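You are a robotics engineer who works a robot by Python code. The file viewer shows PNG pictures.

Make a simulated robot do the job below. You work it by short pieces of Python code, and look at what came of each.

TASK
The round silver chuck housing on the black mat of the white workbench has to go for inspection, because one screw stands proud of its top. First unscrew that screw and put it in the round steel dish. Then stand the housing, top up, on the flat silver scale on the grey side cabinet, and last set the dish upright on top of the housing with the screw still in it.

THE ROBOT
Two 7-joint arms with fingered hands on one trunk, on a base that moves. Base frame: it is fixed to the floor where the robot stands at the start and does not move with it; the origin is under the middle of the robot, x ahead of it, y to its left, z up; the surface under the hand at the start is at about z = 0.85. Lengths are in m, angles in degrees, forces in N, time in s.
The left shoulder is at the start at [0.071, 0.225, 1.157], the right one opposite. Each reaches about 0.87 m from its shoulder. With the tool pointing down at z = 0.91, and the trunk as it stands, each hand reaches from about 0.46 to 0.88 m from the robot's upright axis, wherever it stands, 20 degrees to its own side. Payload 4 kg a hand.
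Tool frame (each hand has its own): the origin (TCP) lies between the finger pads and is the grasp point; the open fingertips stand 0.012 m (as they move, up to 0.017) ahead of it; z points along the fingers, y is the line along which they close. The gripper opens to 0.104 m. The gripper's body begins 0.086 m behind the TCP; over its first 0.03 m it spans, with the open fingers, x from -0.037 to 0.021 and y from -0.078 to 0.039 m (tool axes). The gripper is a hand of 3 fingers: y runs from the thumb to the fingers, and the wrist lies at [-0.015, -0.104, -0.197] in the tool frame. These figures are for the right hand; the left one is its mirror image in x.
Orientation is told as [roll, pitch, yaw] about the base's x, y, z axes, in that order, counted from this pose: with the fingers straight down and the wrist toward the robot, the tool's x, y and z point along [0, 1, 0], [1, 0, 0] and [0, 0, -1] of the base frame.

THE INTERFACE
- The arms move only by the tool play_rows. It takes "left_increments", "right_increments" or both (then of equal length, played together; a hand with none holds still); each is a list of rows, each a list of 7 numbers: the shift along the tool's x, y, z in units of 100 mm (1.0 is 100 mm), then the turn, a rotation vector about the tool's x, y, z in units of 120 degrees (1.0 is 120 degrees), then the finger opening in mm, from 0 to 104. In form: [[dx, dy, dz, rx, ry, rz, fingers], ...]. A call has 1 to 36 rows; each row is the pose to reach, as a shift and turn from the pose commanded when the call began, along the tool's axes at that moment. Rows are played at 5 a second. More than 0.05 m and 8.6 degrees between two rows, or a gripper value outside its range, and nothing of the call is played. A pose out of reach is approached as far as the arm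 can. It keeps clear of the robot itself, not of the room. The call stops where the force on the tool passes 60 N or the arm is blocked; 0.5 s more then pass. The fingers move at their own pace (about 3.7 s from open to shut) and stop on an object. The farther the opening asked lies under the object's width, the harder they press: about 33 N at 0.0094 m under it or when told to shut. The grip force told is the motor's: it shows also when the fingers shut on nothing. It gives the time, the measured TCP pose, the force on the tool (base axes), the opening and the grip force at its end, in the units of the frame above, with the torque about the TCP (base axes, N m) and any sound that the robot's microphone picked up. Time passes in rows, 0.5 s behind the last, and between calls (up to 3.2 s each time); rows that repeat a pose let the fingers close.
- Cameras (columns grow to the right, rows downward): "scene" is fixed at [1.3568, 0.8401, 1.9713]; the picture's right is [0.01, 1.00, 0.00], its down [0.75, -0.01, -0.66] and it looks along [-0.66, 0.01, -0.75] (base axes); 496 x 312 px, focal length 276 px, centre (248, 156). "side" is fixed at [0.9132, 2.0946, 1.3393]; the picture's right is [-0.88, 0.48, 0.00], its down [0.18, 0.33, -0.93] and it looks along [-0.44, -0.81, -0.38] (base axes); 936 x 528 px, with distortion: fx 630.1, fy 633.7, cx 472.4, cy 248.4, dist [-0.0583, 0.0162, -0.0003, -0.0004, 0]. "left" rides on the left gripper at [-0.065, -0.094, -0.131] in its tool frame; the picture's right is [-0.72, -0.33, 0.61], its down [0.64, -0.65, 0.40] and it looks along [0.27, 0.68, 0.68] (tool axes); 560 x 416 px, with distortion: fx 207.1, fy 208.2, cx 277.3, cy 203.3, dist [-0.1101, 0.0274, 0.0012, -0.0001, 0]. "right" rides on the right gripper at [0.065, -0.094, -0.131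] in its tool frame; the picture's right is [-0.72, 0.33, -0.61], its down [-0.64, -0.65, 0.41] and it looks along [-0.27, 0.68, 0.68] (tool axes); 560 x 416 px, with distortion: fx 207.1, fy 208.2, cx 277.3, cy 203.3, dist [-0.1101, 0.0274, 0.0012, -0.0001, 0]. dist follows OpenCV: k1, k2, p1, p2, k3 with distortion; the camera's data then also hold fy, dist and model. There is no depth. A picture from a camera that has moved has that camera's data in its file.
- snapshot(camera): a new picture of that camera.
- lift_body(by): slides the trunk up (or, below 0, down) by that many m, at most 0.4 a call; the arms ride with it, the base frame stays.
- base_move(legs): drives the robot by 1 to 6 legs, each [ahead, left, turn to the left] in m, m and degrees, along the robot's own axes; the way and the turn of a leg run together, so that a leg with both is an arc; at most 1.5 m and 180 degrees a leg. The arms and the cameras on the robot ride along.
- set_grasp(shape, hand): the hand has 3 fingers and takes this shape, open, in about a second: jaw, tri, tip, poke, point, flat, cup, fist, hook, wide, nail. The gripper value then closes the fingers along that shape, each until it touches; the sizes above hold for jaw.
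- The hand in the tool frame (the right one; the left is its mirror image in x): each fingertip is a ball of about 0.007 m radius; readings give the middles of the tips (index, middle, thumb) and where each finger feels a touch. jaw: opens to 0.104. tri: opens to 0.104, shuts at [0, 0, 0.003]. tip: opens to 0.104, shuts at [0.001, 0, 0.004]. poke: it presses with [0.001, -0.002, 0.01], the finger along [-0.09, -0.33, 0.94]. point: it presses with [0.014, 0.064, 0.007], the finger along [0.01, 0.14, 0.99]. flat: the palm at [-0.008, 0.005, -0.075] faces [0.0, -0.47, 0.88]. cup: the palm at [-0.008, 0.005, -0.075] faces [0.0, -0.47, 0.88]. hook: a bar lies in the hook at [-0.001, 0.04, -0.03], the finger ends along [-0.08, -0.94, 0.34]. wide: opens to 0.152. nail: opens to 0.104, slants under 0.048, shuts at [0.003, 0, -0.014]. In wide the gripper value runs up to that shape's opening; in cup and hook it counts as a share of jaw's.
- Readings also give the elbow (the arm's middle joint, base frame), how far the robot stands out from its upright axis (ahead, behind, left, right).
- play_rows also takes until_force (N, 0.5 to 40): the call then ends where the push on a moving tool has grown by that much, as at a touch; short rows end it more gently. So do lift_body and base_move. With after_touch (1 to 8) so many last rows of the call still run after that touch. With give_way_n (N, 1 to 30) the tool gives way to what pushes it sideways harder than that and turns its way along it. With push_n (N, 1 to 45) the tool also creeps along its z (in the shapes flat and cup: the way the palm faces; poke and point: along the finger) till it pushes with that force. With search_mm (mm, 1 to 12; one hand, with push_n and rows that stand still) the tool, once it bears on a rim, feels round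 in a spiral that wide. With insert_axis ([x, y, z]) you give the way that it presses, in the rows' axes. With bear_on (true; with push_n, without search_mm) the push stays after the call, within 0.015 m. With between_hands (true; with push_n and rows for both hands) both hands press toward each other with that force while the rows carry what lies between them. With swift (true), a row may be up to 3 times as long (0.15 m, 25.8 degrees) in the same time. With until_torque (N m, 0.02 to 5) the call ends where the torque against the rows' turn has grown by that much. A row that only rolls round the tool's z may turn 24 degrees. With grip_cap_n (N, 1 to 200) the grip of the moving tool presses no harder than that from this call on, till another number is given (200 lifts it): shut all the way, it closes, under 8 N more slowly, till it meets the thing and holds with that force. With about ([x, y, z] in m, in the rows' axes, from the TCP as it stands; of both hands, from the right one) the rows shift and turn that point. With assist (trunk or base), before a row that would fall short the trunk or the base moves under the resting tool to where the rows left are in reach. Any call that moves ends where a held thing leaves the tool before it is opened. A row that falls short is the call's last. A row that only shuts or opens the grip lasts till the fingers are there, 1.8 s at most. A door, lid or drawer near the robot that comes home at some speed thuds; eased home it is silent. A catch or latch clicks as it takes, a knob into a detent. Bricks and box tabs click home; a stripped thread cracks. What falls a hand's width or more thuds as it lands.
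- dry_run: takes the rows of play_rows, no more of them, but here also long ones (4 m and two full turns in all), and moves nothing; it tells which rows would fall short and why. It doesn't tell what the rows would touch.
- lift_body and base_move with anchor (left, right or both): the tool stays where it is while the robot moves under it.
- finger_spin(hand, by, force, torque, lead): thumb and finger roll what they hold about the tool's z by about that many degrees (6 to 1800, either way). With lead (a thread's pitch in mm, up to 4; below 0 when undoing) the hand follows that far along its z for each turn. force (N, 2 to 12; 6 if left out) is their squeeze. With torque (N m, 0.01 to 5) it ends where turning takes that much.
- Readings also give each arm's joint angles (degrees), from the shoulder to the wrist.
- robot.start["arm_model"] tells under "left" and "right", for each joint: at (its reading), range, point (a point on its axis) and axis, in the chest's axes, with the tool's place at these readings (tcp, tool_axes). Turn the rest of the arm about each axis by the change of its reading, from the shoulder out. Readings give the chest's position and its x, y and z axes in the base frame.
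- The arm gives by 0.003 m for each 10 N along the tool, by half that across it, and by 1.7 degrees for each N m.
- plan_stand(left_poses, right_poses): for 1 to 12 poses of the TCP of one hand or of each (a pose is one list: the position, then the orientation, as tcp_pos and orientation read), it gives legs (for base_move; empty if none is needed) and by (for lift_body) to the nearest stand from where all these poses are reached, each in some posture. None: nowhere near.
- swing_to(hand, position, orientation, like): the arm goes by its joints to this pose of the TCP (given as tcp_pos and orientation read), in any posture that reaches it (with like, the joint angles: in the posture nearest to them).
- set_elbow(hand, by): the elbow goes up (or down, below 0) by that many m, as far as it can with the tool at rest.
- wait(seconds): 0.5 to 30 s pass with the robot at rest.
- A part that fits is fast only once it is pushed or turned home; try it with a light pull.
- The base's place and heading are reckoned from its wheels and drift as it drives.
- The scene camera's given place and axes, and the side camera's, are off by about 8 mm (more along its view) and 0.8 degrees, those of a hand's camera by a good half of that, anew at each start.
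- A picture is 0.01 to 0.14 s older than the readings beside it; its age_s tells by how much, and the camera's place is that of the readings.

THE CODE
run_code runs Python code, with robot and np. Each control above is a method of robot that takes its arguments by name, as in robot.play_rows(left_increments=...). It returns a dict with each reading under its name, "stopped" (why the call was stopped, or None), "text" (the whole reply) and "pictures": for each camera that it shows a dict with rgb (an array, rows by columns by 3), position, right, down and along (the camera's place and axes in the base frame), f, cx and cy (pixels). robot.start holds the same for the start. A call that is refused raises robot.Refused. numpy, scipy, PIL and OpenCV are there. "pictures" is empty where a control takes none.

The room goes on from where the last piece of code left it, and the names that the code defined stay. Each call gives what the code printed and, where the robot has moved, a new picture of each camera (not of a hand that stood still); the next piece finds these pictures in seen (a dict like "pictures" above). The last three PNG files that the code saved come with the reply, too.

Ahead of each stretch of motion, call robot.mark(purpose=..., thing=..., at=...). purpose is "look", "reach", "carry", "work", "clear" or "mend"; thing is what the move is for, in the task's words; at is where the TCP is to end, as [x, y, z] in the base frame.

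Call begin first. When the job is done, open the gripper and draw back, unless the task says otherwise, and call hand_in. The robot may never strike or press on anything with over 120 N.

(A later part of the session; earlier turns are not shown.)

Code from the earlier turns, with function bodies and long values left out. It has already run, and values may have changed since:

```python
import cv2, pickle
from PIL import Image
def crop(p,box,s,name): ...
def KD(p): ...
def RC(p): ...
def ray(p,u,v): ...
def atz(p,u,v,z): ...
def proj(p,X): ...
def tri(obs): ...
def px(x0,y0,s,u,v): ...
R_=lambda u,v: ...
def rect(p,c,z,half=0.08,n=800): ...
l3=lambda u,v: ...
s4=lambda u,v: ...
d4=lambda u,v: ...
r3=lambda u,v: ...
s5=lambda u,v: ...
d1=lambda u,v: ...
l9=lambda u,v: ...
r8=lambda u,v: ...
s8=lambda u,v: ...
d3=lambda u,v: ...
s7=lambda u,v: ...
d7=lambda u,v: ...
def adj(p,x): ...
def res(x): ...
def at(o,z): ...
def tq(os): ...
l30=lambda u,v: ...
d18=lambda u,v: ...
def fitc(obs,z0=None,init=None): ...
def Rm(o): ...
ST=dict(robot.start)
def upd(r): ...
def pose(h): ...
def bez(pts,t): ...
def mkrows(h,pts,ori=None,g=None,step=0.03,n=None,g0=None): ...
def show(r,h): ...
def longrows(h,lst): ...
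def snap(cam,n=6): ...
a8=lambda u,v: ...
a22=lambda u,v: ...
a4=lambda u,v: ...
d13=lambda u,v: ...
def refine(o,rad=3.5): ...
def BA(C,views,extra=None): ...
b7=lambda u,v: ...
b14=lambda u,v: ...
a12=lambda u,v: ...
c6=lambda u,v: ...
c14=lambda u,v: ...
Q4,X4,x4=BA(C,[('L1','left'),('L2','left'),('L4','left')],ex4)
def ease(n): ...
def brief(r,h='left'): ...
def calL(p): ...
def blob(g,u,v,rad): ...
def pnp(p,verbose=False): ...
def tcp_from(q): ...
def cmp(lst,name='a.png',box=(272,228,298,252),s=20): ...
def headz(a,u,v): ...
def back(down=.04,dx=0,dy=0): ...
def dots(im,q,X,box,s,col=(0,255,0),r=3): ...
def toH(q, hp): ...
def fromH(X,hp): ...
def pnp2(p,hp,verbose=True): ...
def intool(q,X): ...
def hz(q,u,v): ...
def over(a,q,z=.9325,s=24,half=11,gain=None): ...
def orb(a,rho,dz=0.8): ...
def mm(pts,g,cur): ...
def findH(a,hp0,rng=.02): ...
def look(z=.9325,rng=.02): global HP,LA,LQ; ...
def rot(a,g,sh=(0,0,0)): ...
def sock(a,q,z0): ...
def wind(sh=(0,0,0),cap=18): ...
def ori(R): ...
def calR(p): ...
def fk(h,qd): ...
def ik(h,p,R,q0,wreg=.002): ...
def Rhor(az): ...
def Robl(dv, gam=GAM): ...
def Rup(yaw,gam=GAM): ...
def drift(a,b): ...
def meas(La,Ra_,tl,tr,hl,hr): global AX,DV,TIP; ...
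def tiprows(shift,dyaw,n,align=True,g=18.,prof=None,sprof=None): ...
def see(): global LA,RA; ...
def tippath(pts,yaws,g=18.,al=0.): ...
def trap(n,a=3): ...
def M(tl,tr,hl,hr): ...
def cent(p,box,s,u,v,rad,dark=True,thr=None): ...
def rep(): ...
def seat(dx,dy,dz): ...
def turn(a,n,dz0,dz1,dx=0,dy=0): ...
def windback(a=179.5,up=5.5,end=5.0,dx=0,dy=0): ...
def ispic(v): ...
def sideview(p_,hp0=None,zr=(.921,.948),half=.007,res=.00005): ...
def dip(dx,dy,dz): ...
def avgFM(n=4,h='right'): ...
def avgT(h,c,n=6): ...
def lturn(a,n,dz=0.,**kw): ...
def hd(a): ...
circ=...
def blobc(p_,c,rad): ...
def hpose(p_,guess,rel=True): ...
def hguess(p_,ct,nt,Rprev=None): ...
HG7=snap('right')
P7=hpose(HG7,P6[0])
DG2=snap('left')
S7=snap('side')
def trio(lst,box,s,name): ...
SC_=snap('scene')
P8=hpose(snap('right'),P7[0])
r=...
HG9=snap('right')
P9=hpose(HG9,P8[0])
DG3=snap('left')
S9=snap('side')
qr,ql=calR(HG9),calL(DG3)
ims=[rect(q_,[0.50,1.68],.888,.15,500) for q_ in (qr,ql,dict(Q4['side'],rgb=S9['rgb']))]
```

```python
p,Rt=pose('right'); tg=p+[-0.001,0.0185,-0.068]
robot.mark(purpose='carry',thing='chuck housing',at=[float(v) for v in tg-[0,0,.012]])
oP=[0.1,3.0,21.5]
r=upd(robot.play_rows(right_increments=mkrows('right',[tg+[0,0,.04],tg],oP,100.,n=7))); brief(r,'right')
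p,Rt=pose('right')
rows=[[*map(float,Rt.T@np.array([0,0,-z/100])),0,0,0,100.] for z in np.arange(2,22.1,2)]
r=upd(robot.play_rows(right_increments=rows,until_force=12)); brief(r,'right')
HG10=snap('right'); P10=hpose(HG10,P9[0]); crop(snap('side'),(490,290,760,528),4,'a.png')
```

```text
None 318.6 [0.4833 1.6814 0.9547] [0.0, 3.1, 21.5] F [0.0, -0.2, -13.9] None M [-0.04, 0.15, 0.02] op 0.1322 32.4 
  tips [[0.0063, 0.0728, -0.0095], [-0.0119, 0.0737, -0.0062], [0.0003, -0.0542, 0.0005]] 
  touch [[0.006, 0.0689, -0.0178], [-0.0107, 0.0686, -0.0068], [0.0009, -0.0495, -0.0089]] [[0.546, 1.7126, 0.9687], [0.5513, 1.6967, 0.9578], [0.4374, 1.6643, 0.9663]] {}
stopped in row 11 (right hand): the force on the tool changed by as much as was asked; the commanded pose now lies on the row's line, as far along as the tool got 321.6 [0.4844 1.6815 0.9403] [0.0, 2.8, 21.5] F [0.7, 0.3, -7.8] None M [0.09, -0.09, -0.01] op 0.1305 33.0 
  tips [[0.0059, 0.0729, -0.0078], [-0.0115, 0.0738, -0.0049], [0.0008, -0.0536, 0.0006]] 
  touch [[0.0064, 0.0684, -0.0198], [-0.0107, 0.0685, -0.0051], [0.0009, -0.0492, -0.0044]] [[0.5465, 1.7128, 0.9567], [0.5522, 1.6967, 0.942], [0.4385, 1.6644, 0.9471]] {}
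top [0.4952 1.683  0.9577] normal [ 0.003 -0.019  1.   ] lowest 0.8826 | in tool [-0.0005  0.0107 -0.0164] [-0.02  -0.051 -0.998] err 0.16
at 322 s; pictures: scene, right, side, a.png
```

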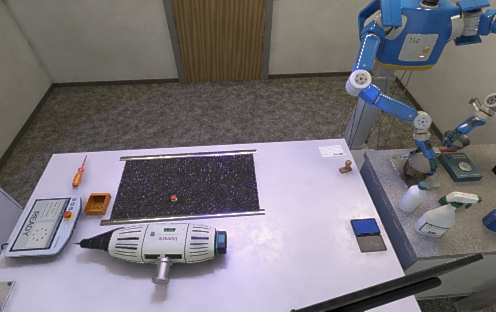

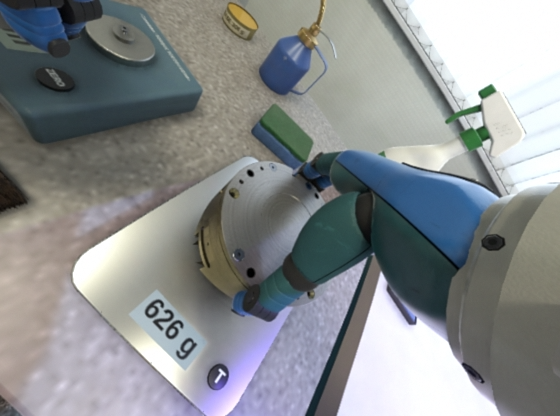

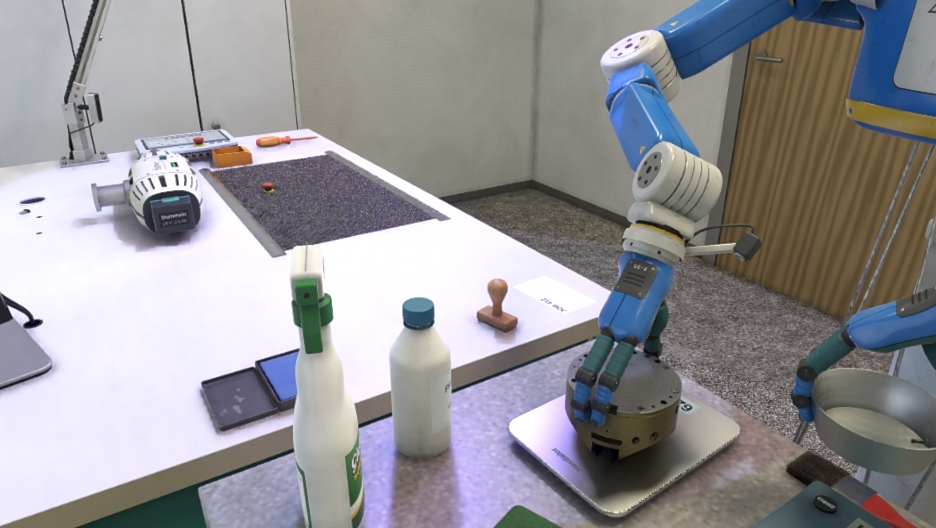

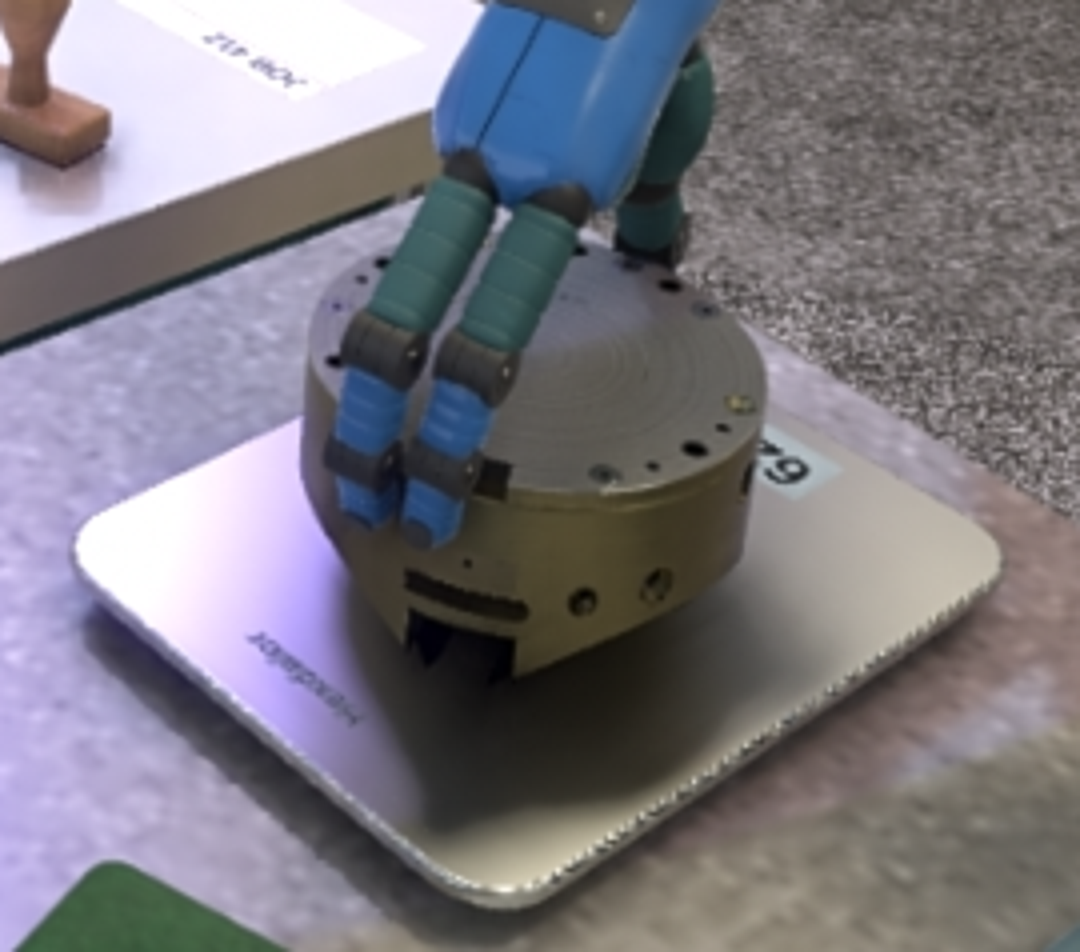

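```python
p,Rt=pose('right'); away=np.array([0.38,1.44,1.08]); robot.mark(purpose='clear',thing='chuck housing',at=[float(v) for v in away])
d=[float(v) for v in Rt.T@np.array([0,0,-.03])]
r=upd(robot.play_rows(right_increments=[[*d,0,0,0,100.],[*d,0,0,0,152.]])); brief(r,'right')
p,Rt=pose('right'); rows=mkrows('right',[p+[0,0,.07],p+[0,0,.13],away],[0,0,22],152.,step=.035)
print(np.round([p+Rt@np.array(x[:3])/10 for x in rows[:6]],3)); t=robot.dry_run(right_increments=rows)['text']; print(t)
if r['right_opening']>.148 and t.startswith('every'):
    r=upd(robot.play_rows(right_increments=rows)); brief(r,'right')
RA=snap('right'); LA=snap('left'); SD=snap('side'); pl,Rl_=pose('left'); DCT=np.array([0.002,0.0007,-0.016]); dc=pl+Rl_@DCT; print(dc)
HC2=np.array([0.4952,1.683])
Image.fromarray(np.vstack([np.hstack([circ(calR(RA),HC2,.960,.0587,n=450),circ(calL(LA),HC2,.960,.0587,n=450),circ(dict(Q4['side'],rgb=SD['rgb']),HC2+[.011,-.003],.961,.0587,n=450)]),np.hstack([circ(calL(LA),dc[:2],dc[2],.0587,n=450),circ(calL(LA),dc[:2],dc[2]-.034,.044,n=450),circ(calR(RA),dc[:2],dc[2],.0587,n=450)])])).save('a.png')
```

```text
None 323.8 [0.4842 1.6809 0.9356] [0.1, 3.1, 21.5] F [-0.3, -0.6, -0.3] None M [0.0, 0.0, -0.01] op 0.1518 0.1 
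  tips [[0.0061, 0.0824, -0.0141], [-0.0104, 0.0827, -0.0133], [0.0, -0.0835, -0.0153]] 
  touch None  {}
[[0.484 1.681 0.94 ]
 [0.484 1.681 0.952]
 [0.484 1.68  0.971]
 [0.481 1.674 0.995]
 [0.475 1.661 1.019]
 [0.466 1.638 1.038]]
every row is in reach
right fingertips at the last pose, as now bent (base frame): [[0.453, 1.477, 1.094], [0.46, 1.461, 1.093], [0.301, 1.409, 1.095]]
None 327.9 [0.3794 1.4399 1.0786] [0.1, 0.1, 21.7] F [0.1, 0.4, -1.1] None M [0.03, 0.05, 0.03] op 0.1518 0.1 
  tips [[0.0061, 0.0824, -0.0141], [-0.0104, 0.0827, -0.0133], [0.0, -0.0835, -0.0153]] 
  touch None  {}
[0.376  1.8789 1.0108]
at 328 s; pictures: scene, right, side, a.png
```

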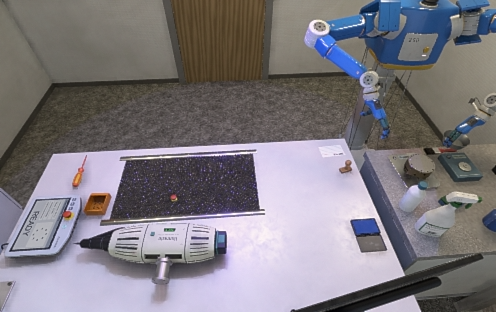

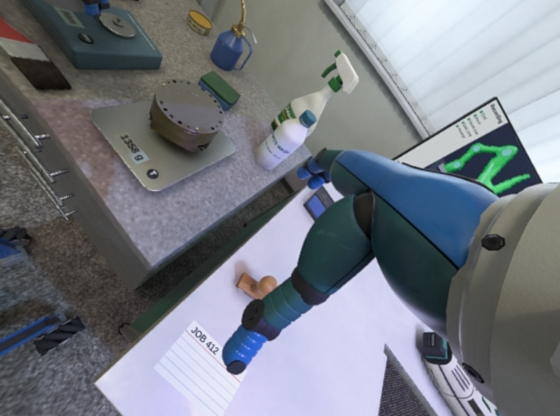

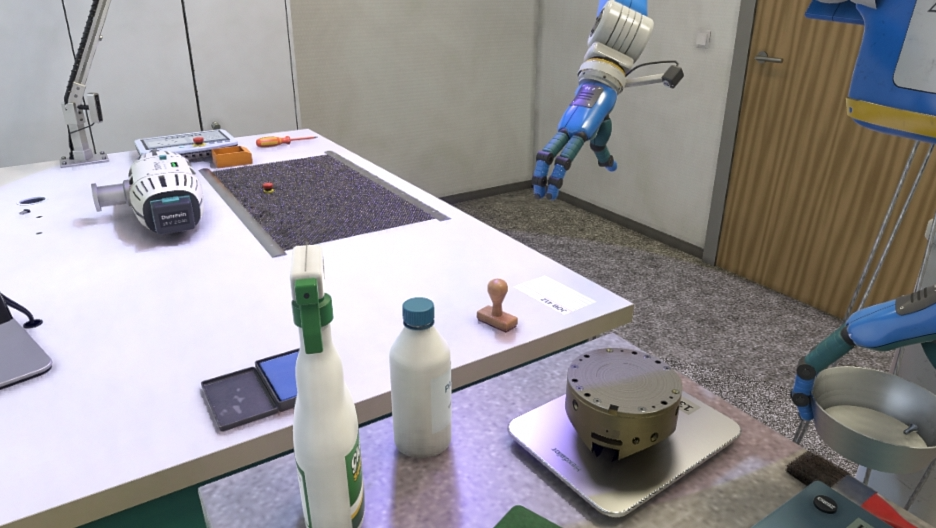

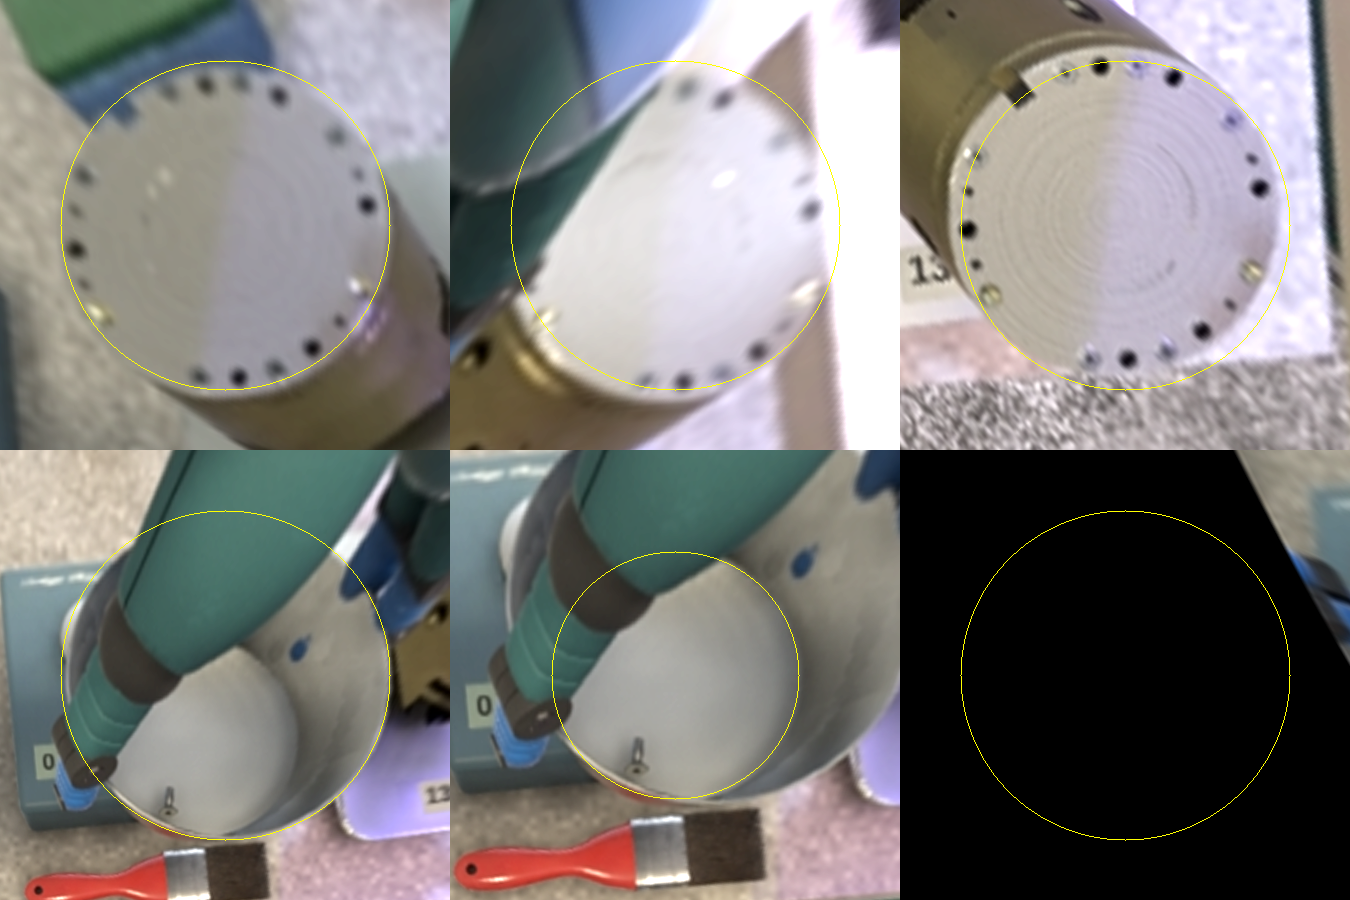

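```python
p,Rt=pose('left'); oD=list(ST['left_orientation']); tg=np.array([0.493,1.685,0.961+.038+.010])-Rm(oD)@DCT; print(p,tg)
rows=mkrows('left',[p+[0.02,-.03,.035],tg+[0,0,.035],tg],oD,100.,step=.03)
t=robot.dry_run(left_increments=mkrows('left',[p+[0.02,-.03,.035],tg+[0,0,.035],tg-[0,0,.015]],oD,100.,step=.03))['text']; print(t); print(np.round([p+Rt@np.array(x[:3])/10 for x in rows],3))
if t.startswith('every'):
    robot.mark(purpose='carry',thing='steel dish',at=[float(v) for v in tg-[0,0,.01]])
    r=upd(robot.play_rows(left_increments=rows)); brief(r,'left'); print(r['left_joint angles'])
    SD=snap('side'); RA=snap('right'); crop(SD,(500,260,760,500),4,'a.png'); crop(RA,(80,30,260,200),5,'b.png')
```

```text
[0.3732 1.8798 0.9949] [0.4902 1.6859 0.9931]
every row is in reach
left fingertips at the last pose, as now bent (base frame): [[0.518, 1.626, 0.974], [0.528, 1.643, 0.968], [0.46, 1.741, 0.983]]
[[0.375 1.877 0.998]
 [0.381 1.867 1.004]
 [0.391 1.851 1.011]
 [0.404 1.831 1.016]
 [0.418 1.807 1.019]
 [0.433 1.781 1.02 ]
 [0.449 1.756 1.02 ]
 [0.463 1.732 1.017]
 [0.475 1.711 1.013]
 [0.485 1.695 1.006]
 [0.49  1.687 0.998]
 [0.49  1.686 0.993]]
None 331.2 [0.4917 1.6864 0.9921] [0.1, 5.4, -60.4] F [-0.1, 0.7, -1.0] None M [-0.03, 0.02, 0.0] op 0.113 10.0 
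  tips [[-0.0058, 0.0671, -0.0031], [0.0114, 0.0568, 0.0032], [-0.0012, -0.0621, 0.0004]] 
  touch [[-0.0055, 0.0567, -0.0209], [0.0106, 0.0582, -0.0213], [0.0013, -0.0563, -0.0111]] [[0.5157, 1.6329, 1.0076], [0.5305, 1.6395, 1.0078], [0.4656, 1.7349, 1.0085]] {}
[95.4, 26.6, -125.1, 76.3, 132.1, -12.8, -20.4]
at 331 s; pictures: scene, left, side, a.png, b.png
```

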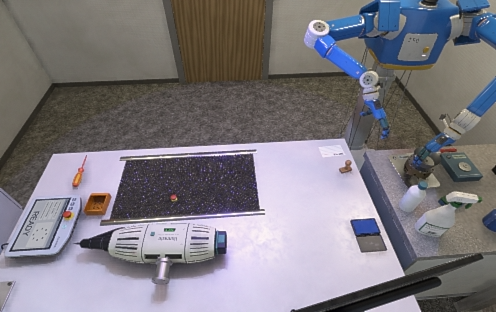

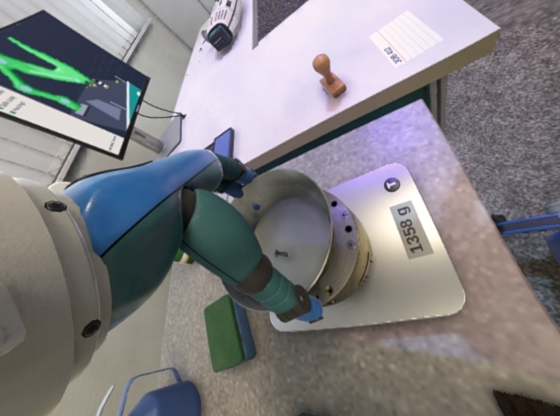

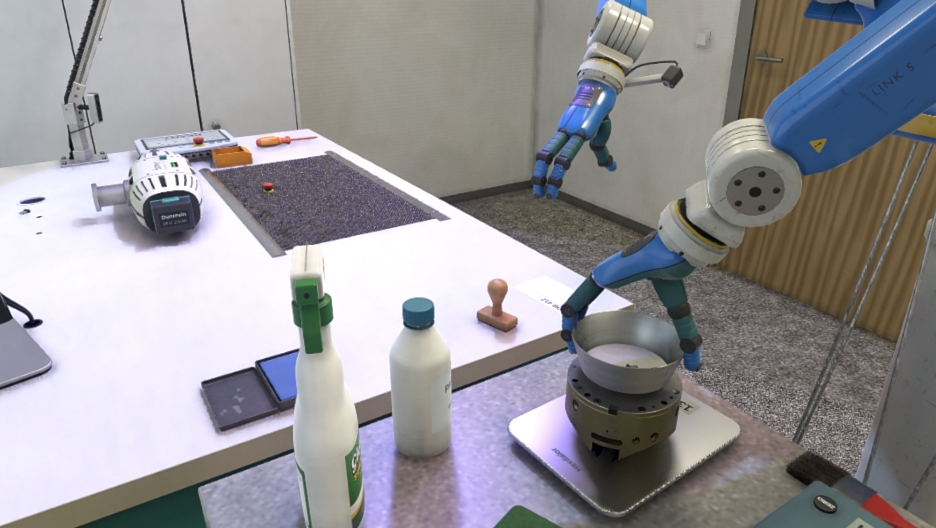

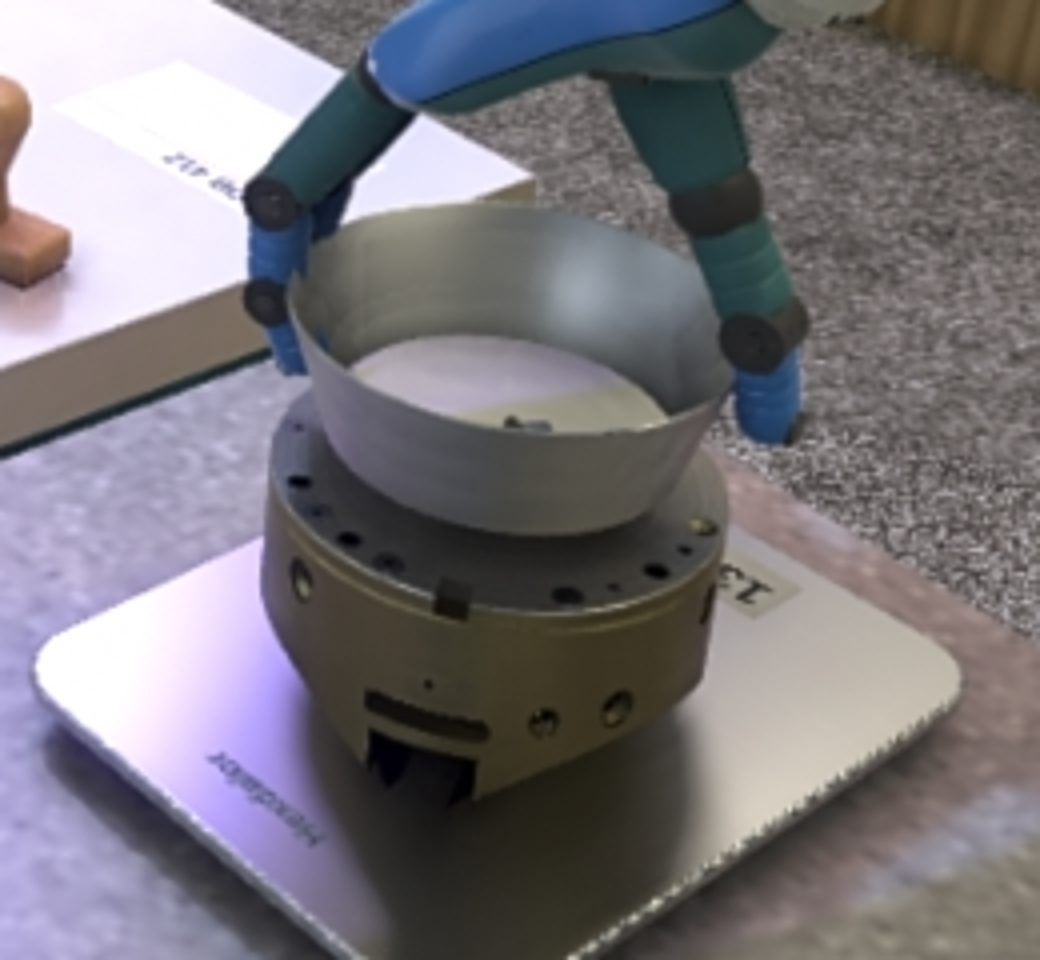

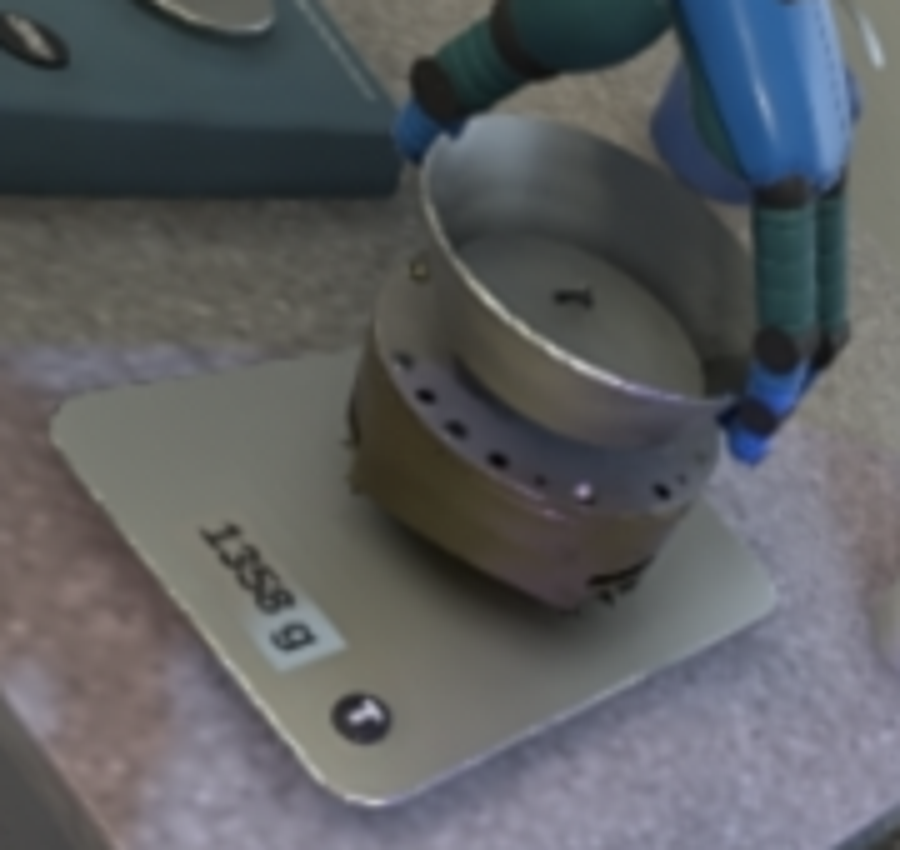

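```python
p,Rt=pose('left')
rows=[[*map(float,Rt.T@np.array([0,-min(z/4,1)*.01,-z/100])),0,0,0,100.] for z in (2.5,5,7,8.5,10,11.5,13,14.5,16)]
r=upd(robot.play_rows(left_increments=rows,until_force=2)); brief(r,'left')
SD=snap('side'); LA=snap('left'); crop(SD,(500,260,760,500),4,'a.png'); crop(LA,(210,140,470,340),4,'b.png')
```

```text
stopped in row 9 (left hand): the force on the tool changed by as much as was asked; the commanded pose now lies on the row's line, as far along as the tool got 333.7 [0.4901 1.6852 0.9795] [0.1, 5.1, -60.5] F [0.3, 1.2, -0.3] None M [-0.03, 0.01, 0.0] op 0.113 9.9 
  tips [[-0.0058, 0.0671, -0.0031], [0.0114, 0.0568, 0.0032], [-0.0012, -0.0621, 0.0004]] 
  touch [[-0.0062, 0.0574, -0.0219], [0.01, 0.0576, -0.0214], [0.0006, -0.0558, -0.0108]] [[0.5138, 1.6307, 0.9962], [0.528, 1.6385, 0.9957], [0.4637, 1.733, 0.9952]] {}
at 334 s; pictures: scene, left, side, a.png, b.png
```

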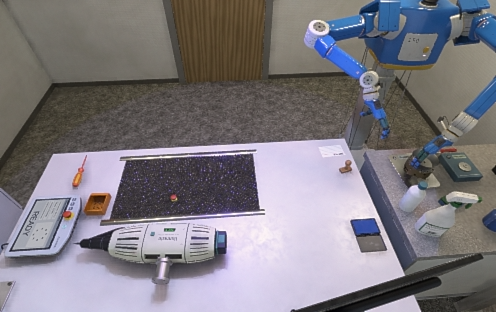

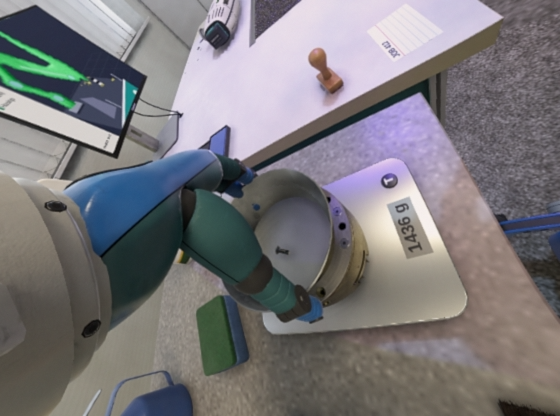

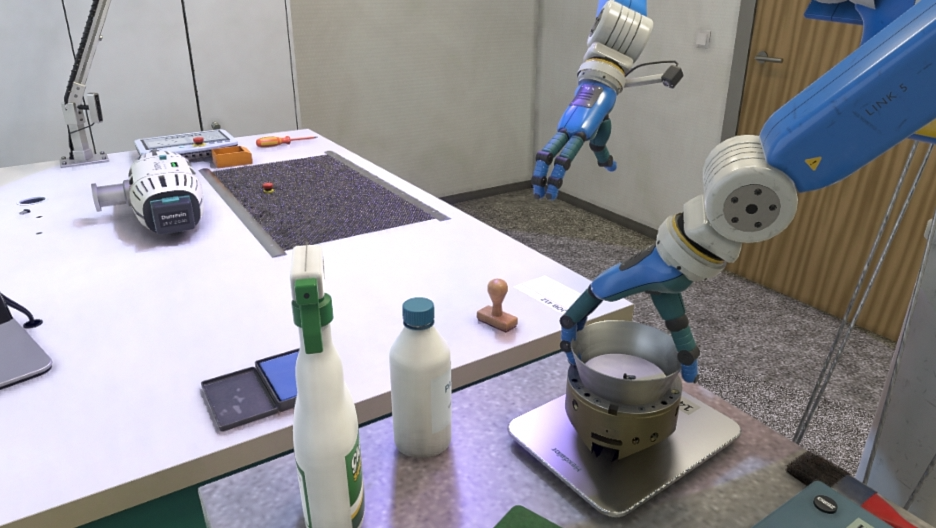

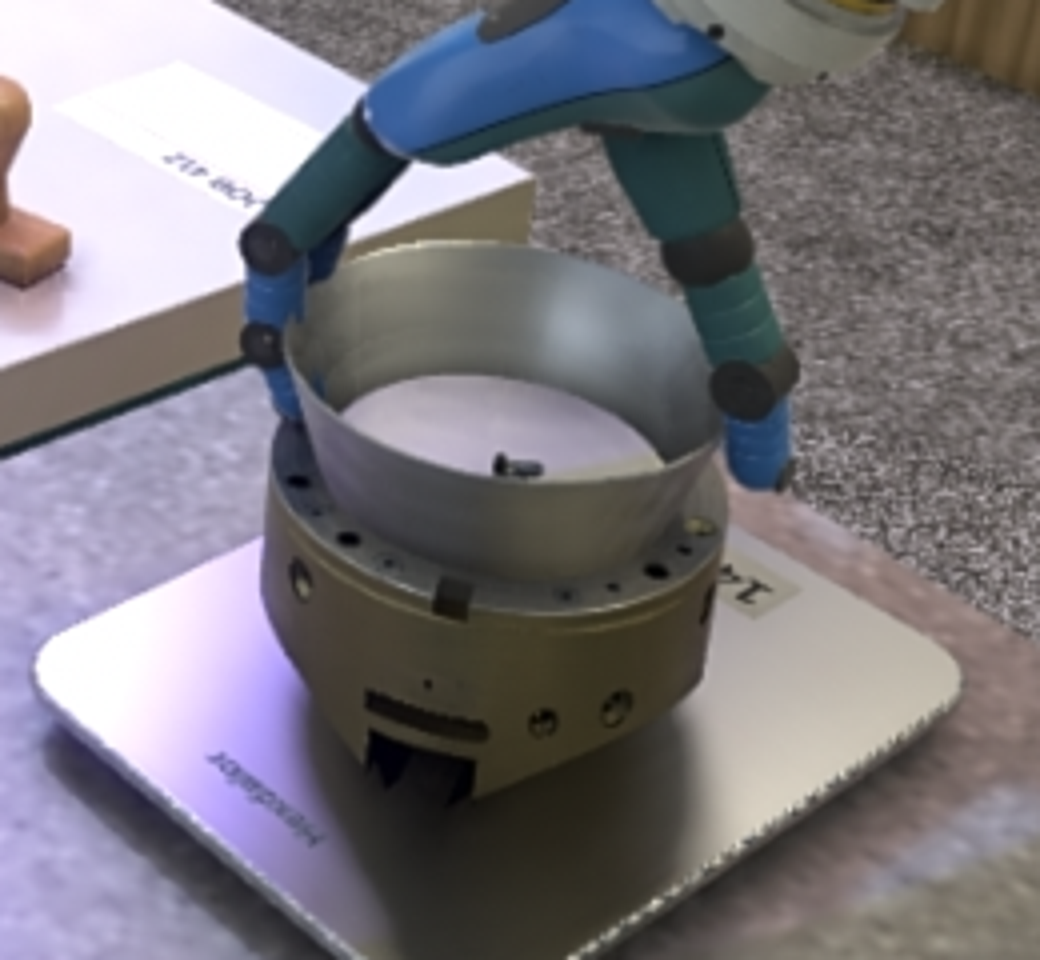

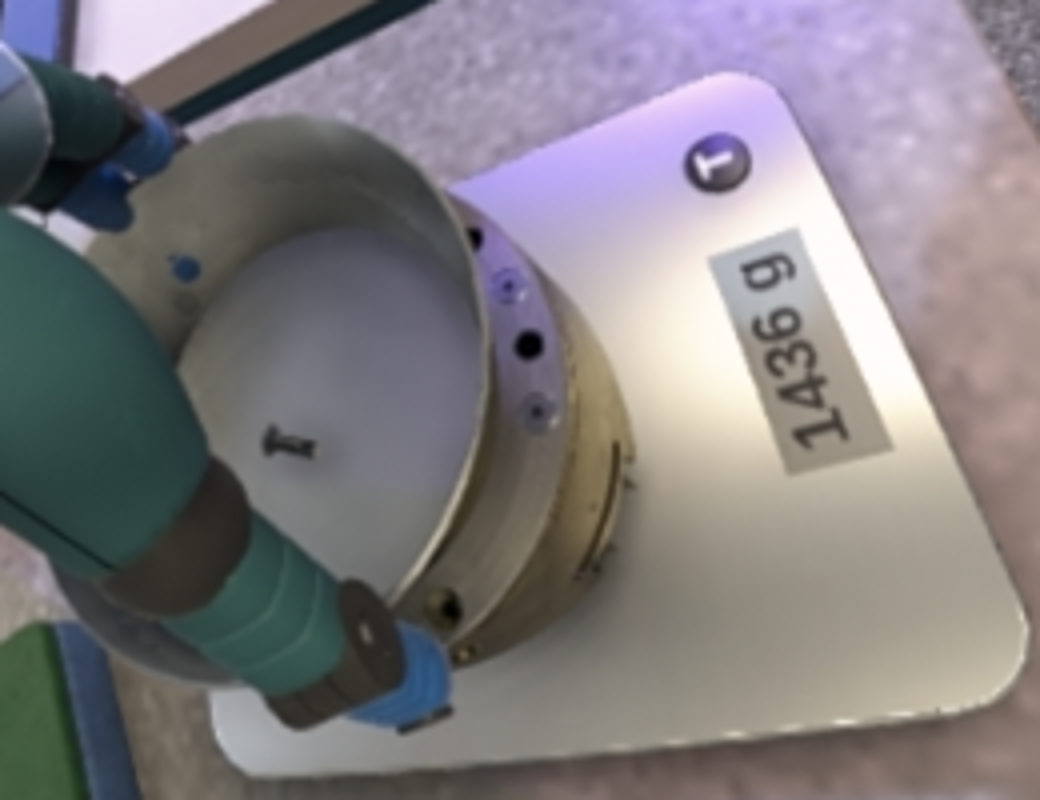

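```python
away=np.array([0.37,1.90,1.09]); robot.mark(purpose='clear',thing='steel dish',at=[float(v) for v in away])
r=upd(robot.play_rows(left_increments=[[0,0,0,0,0,0,152.]])); brief(r,'left')
p,Rt=pose('left'); rows=mkrows('left',[p+[0,0,.07],p+[0,0,.11],away],[0,0,-60],152.,step=.035)
t=robot.dry_run(left_increments=rows)['text']; print(t)
if r['left_opening']>.148 and not r.get('left_touch') and t.startswith('every'):
    r=upd(robot.play_rows(left_increments=rows)); brief(r,'left')
SD=snap('side'); LA=snap('left'); RA=snap('right'); crop(SD,(500,270,760,520),4,'a.png'); crop(RA,(80,30,260,200),5,'b.png')
S=snap('scene'); W=Image.new('RGB',(1488,1200)); W.paste(Image.fromarray(robot.start['pictures']['scene']['rgb']).crop((0,112,496,312)).resize((1488,600),Image.BICUBIC),(0,0)); W.paste(Image.fromarray(S['rgb']).crop((0,112,496,312)).resize((1488,600),Image.BICUBIC),(0,600)); W.save('c.png')
```

```text
None 335.1 [0.4904 1.6852 0.9797] [0.1, 5.3, -60.3] F [-0.3, 0.1, 0.5] [0.03, -0.05, -0.19] M [0.01, -0.02, -0.02] op 0.1513 0.0 
  tips [[-0.0062, 0.0823, -0.0139], [0.0109, 0.0831, -0.0129], [-0.0004, -0.0845, -0.0143]] 
  touch None  {}
every row is in reach
left fingertips at the last pose, as now bent (base frame): [[0.406, 1.827, 1.103], [0.421, 1.835, 1.102], [0.329, 1.974, 1.103]]
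None 339.1 [0.3694 1.8996 1.0865] [0.2, -0.1, -60.3] F [-0.5, -0.1, -0.7] None M [-0.03, 0.04, 0.0] op 0.1514 0.1 
  tips [[-0.0062, 0.0823, -0.0139], [0.0109, 0.0831, -0.0129], [-0.0004, -0.0845, -0.0143]] 
  touch None  {}
at 339 s; pictures: scene, left, side, a.png, b.png, c.png
```

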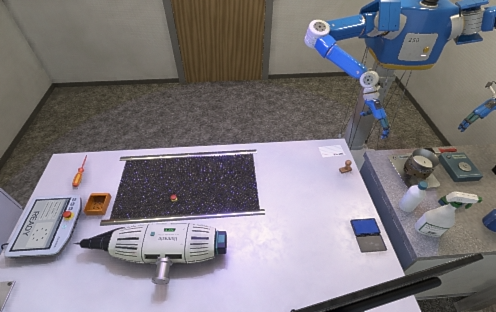

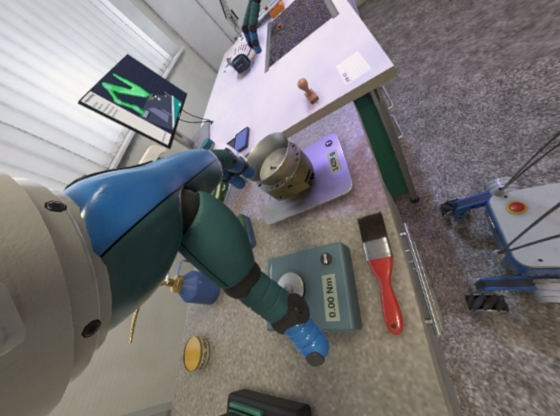

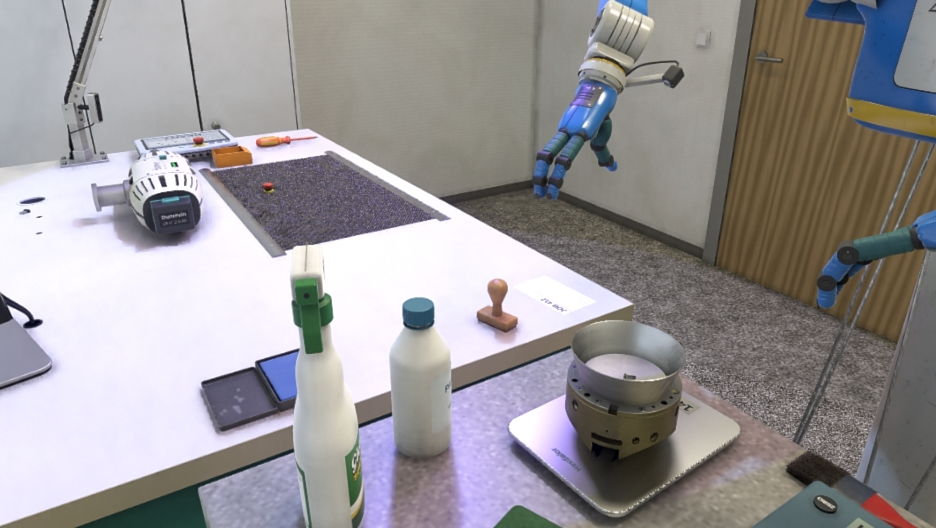

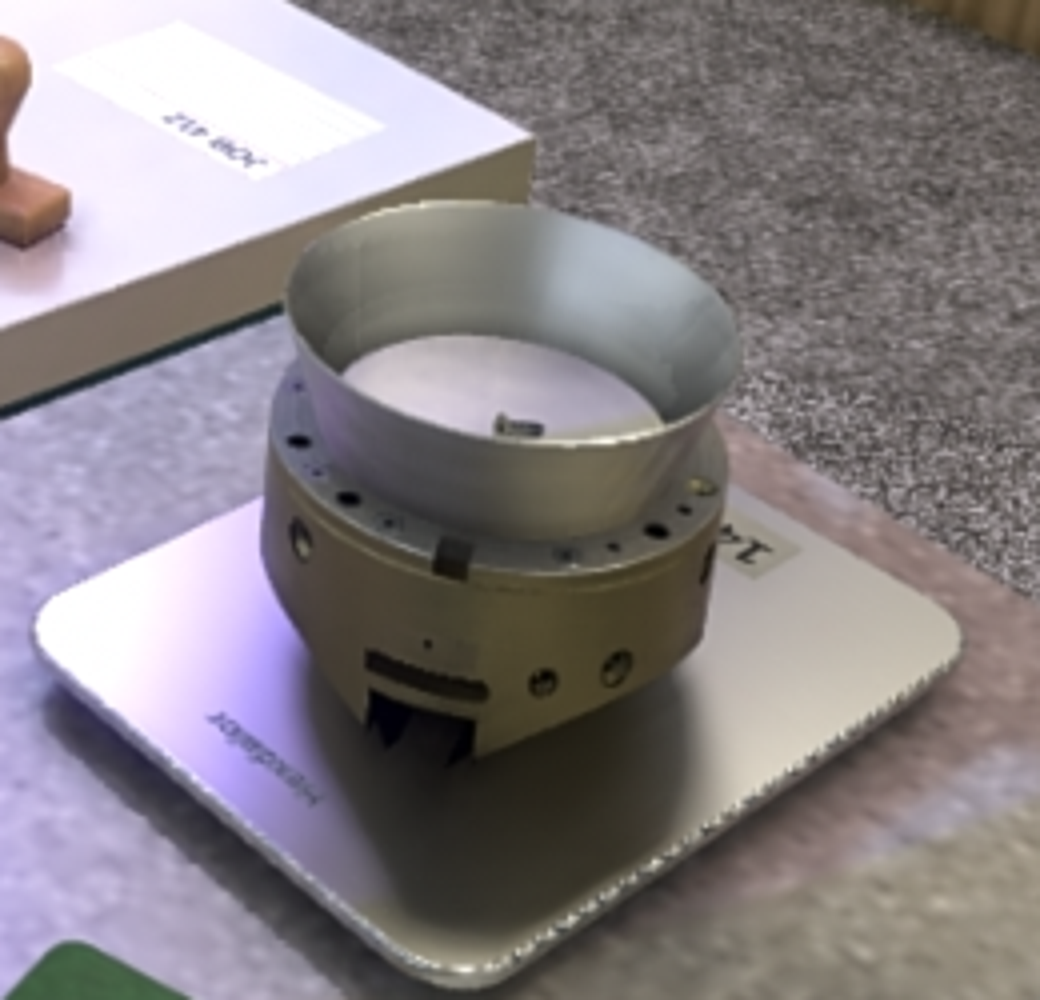

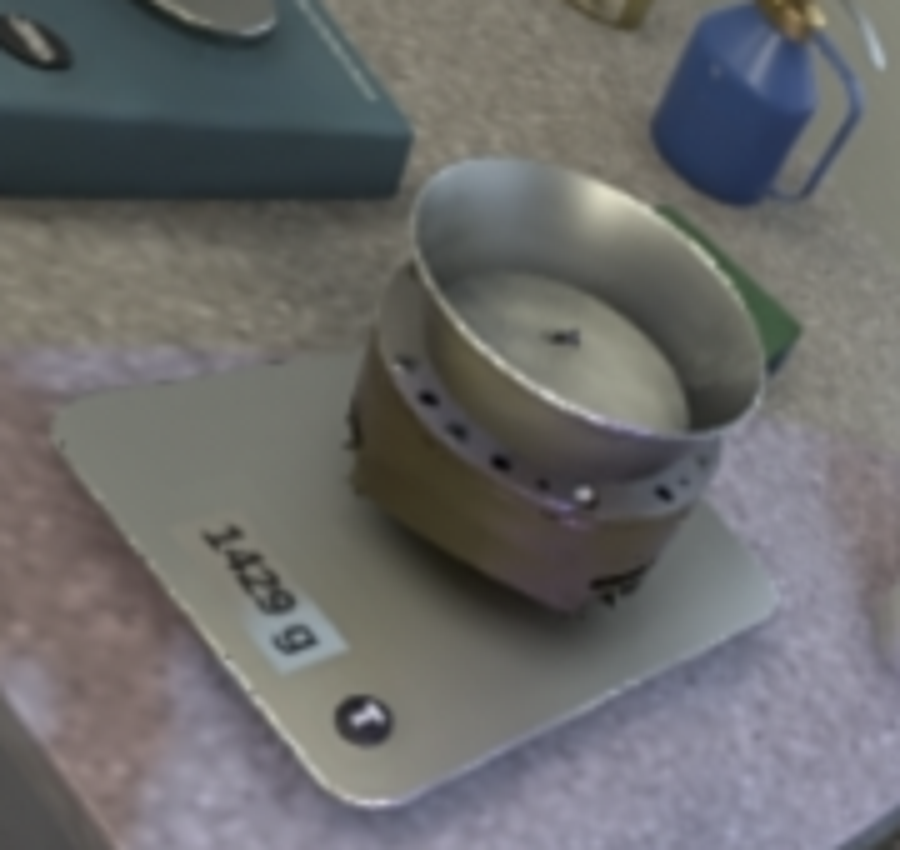

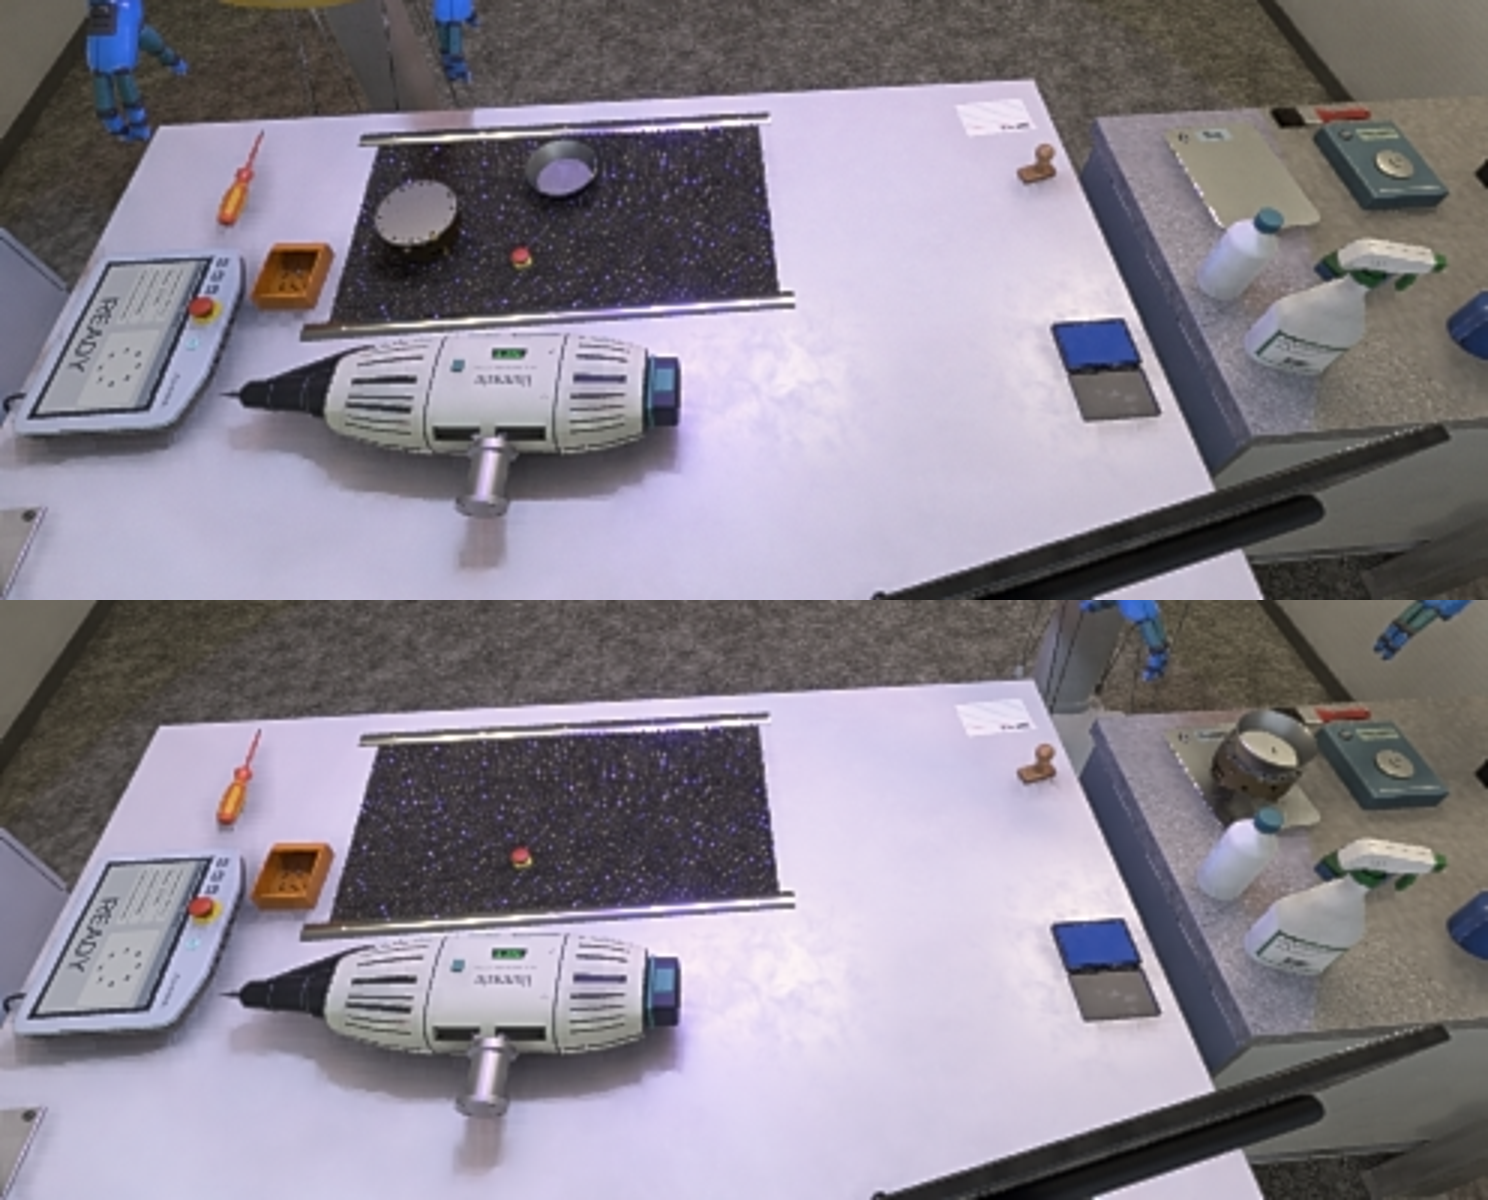

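Request:
hand_in()

```text
Handed in.
```

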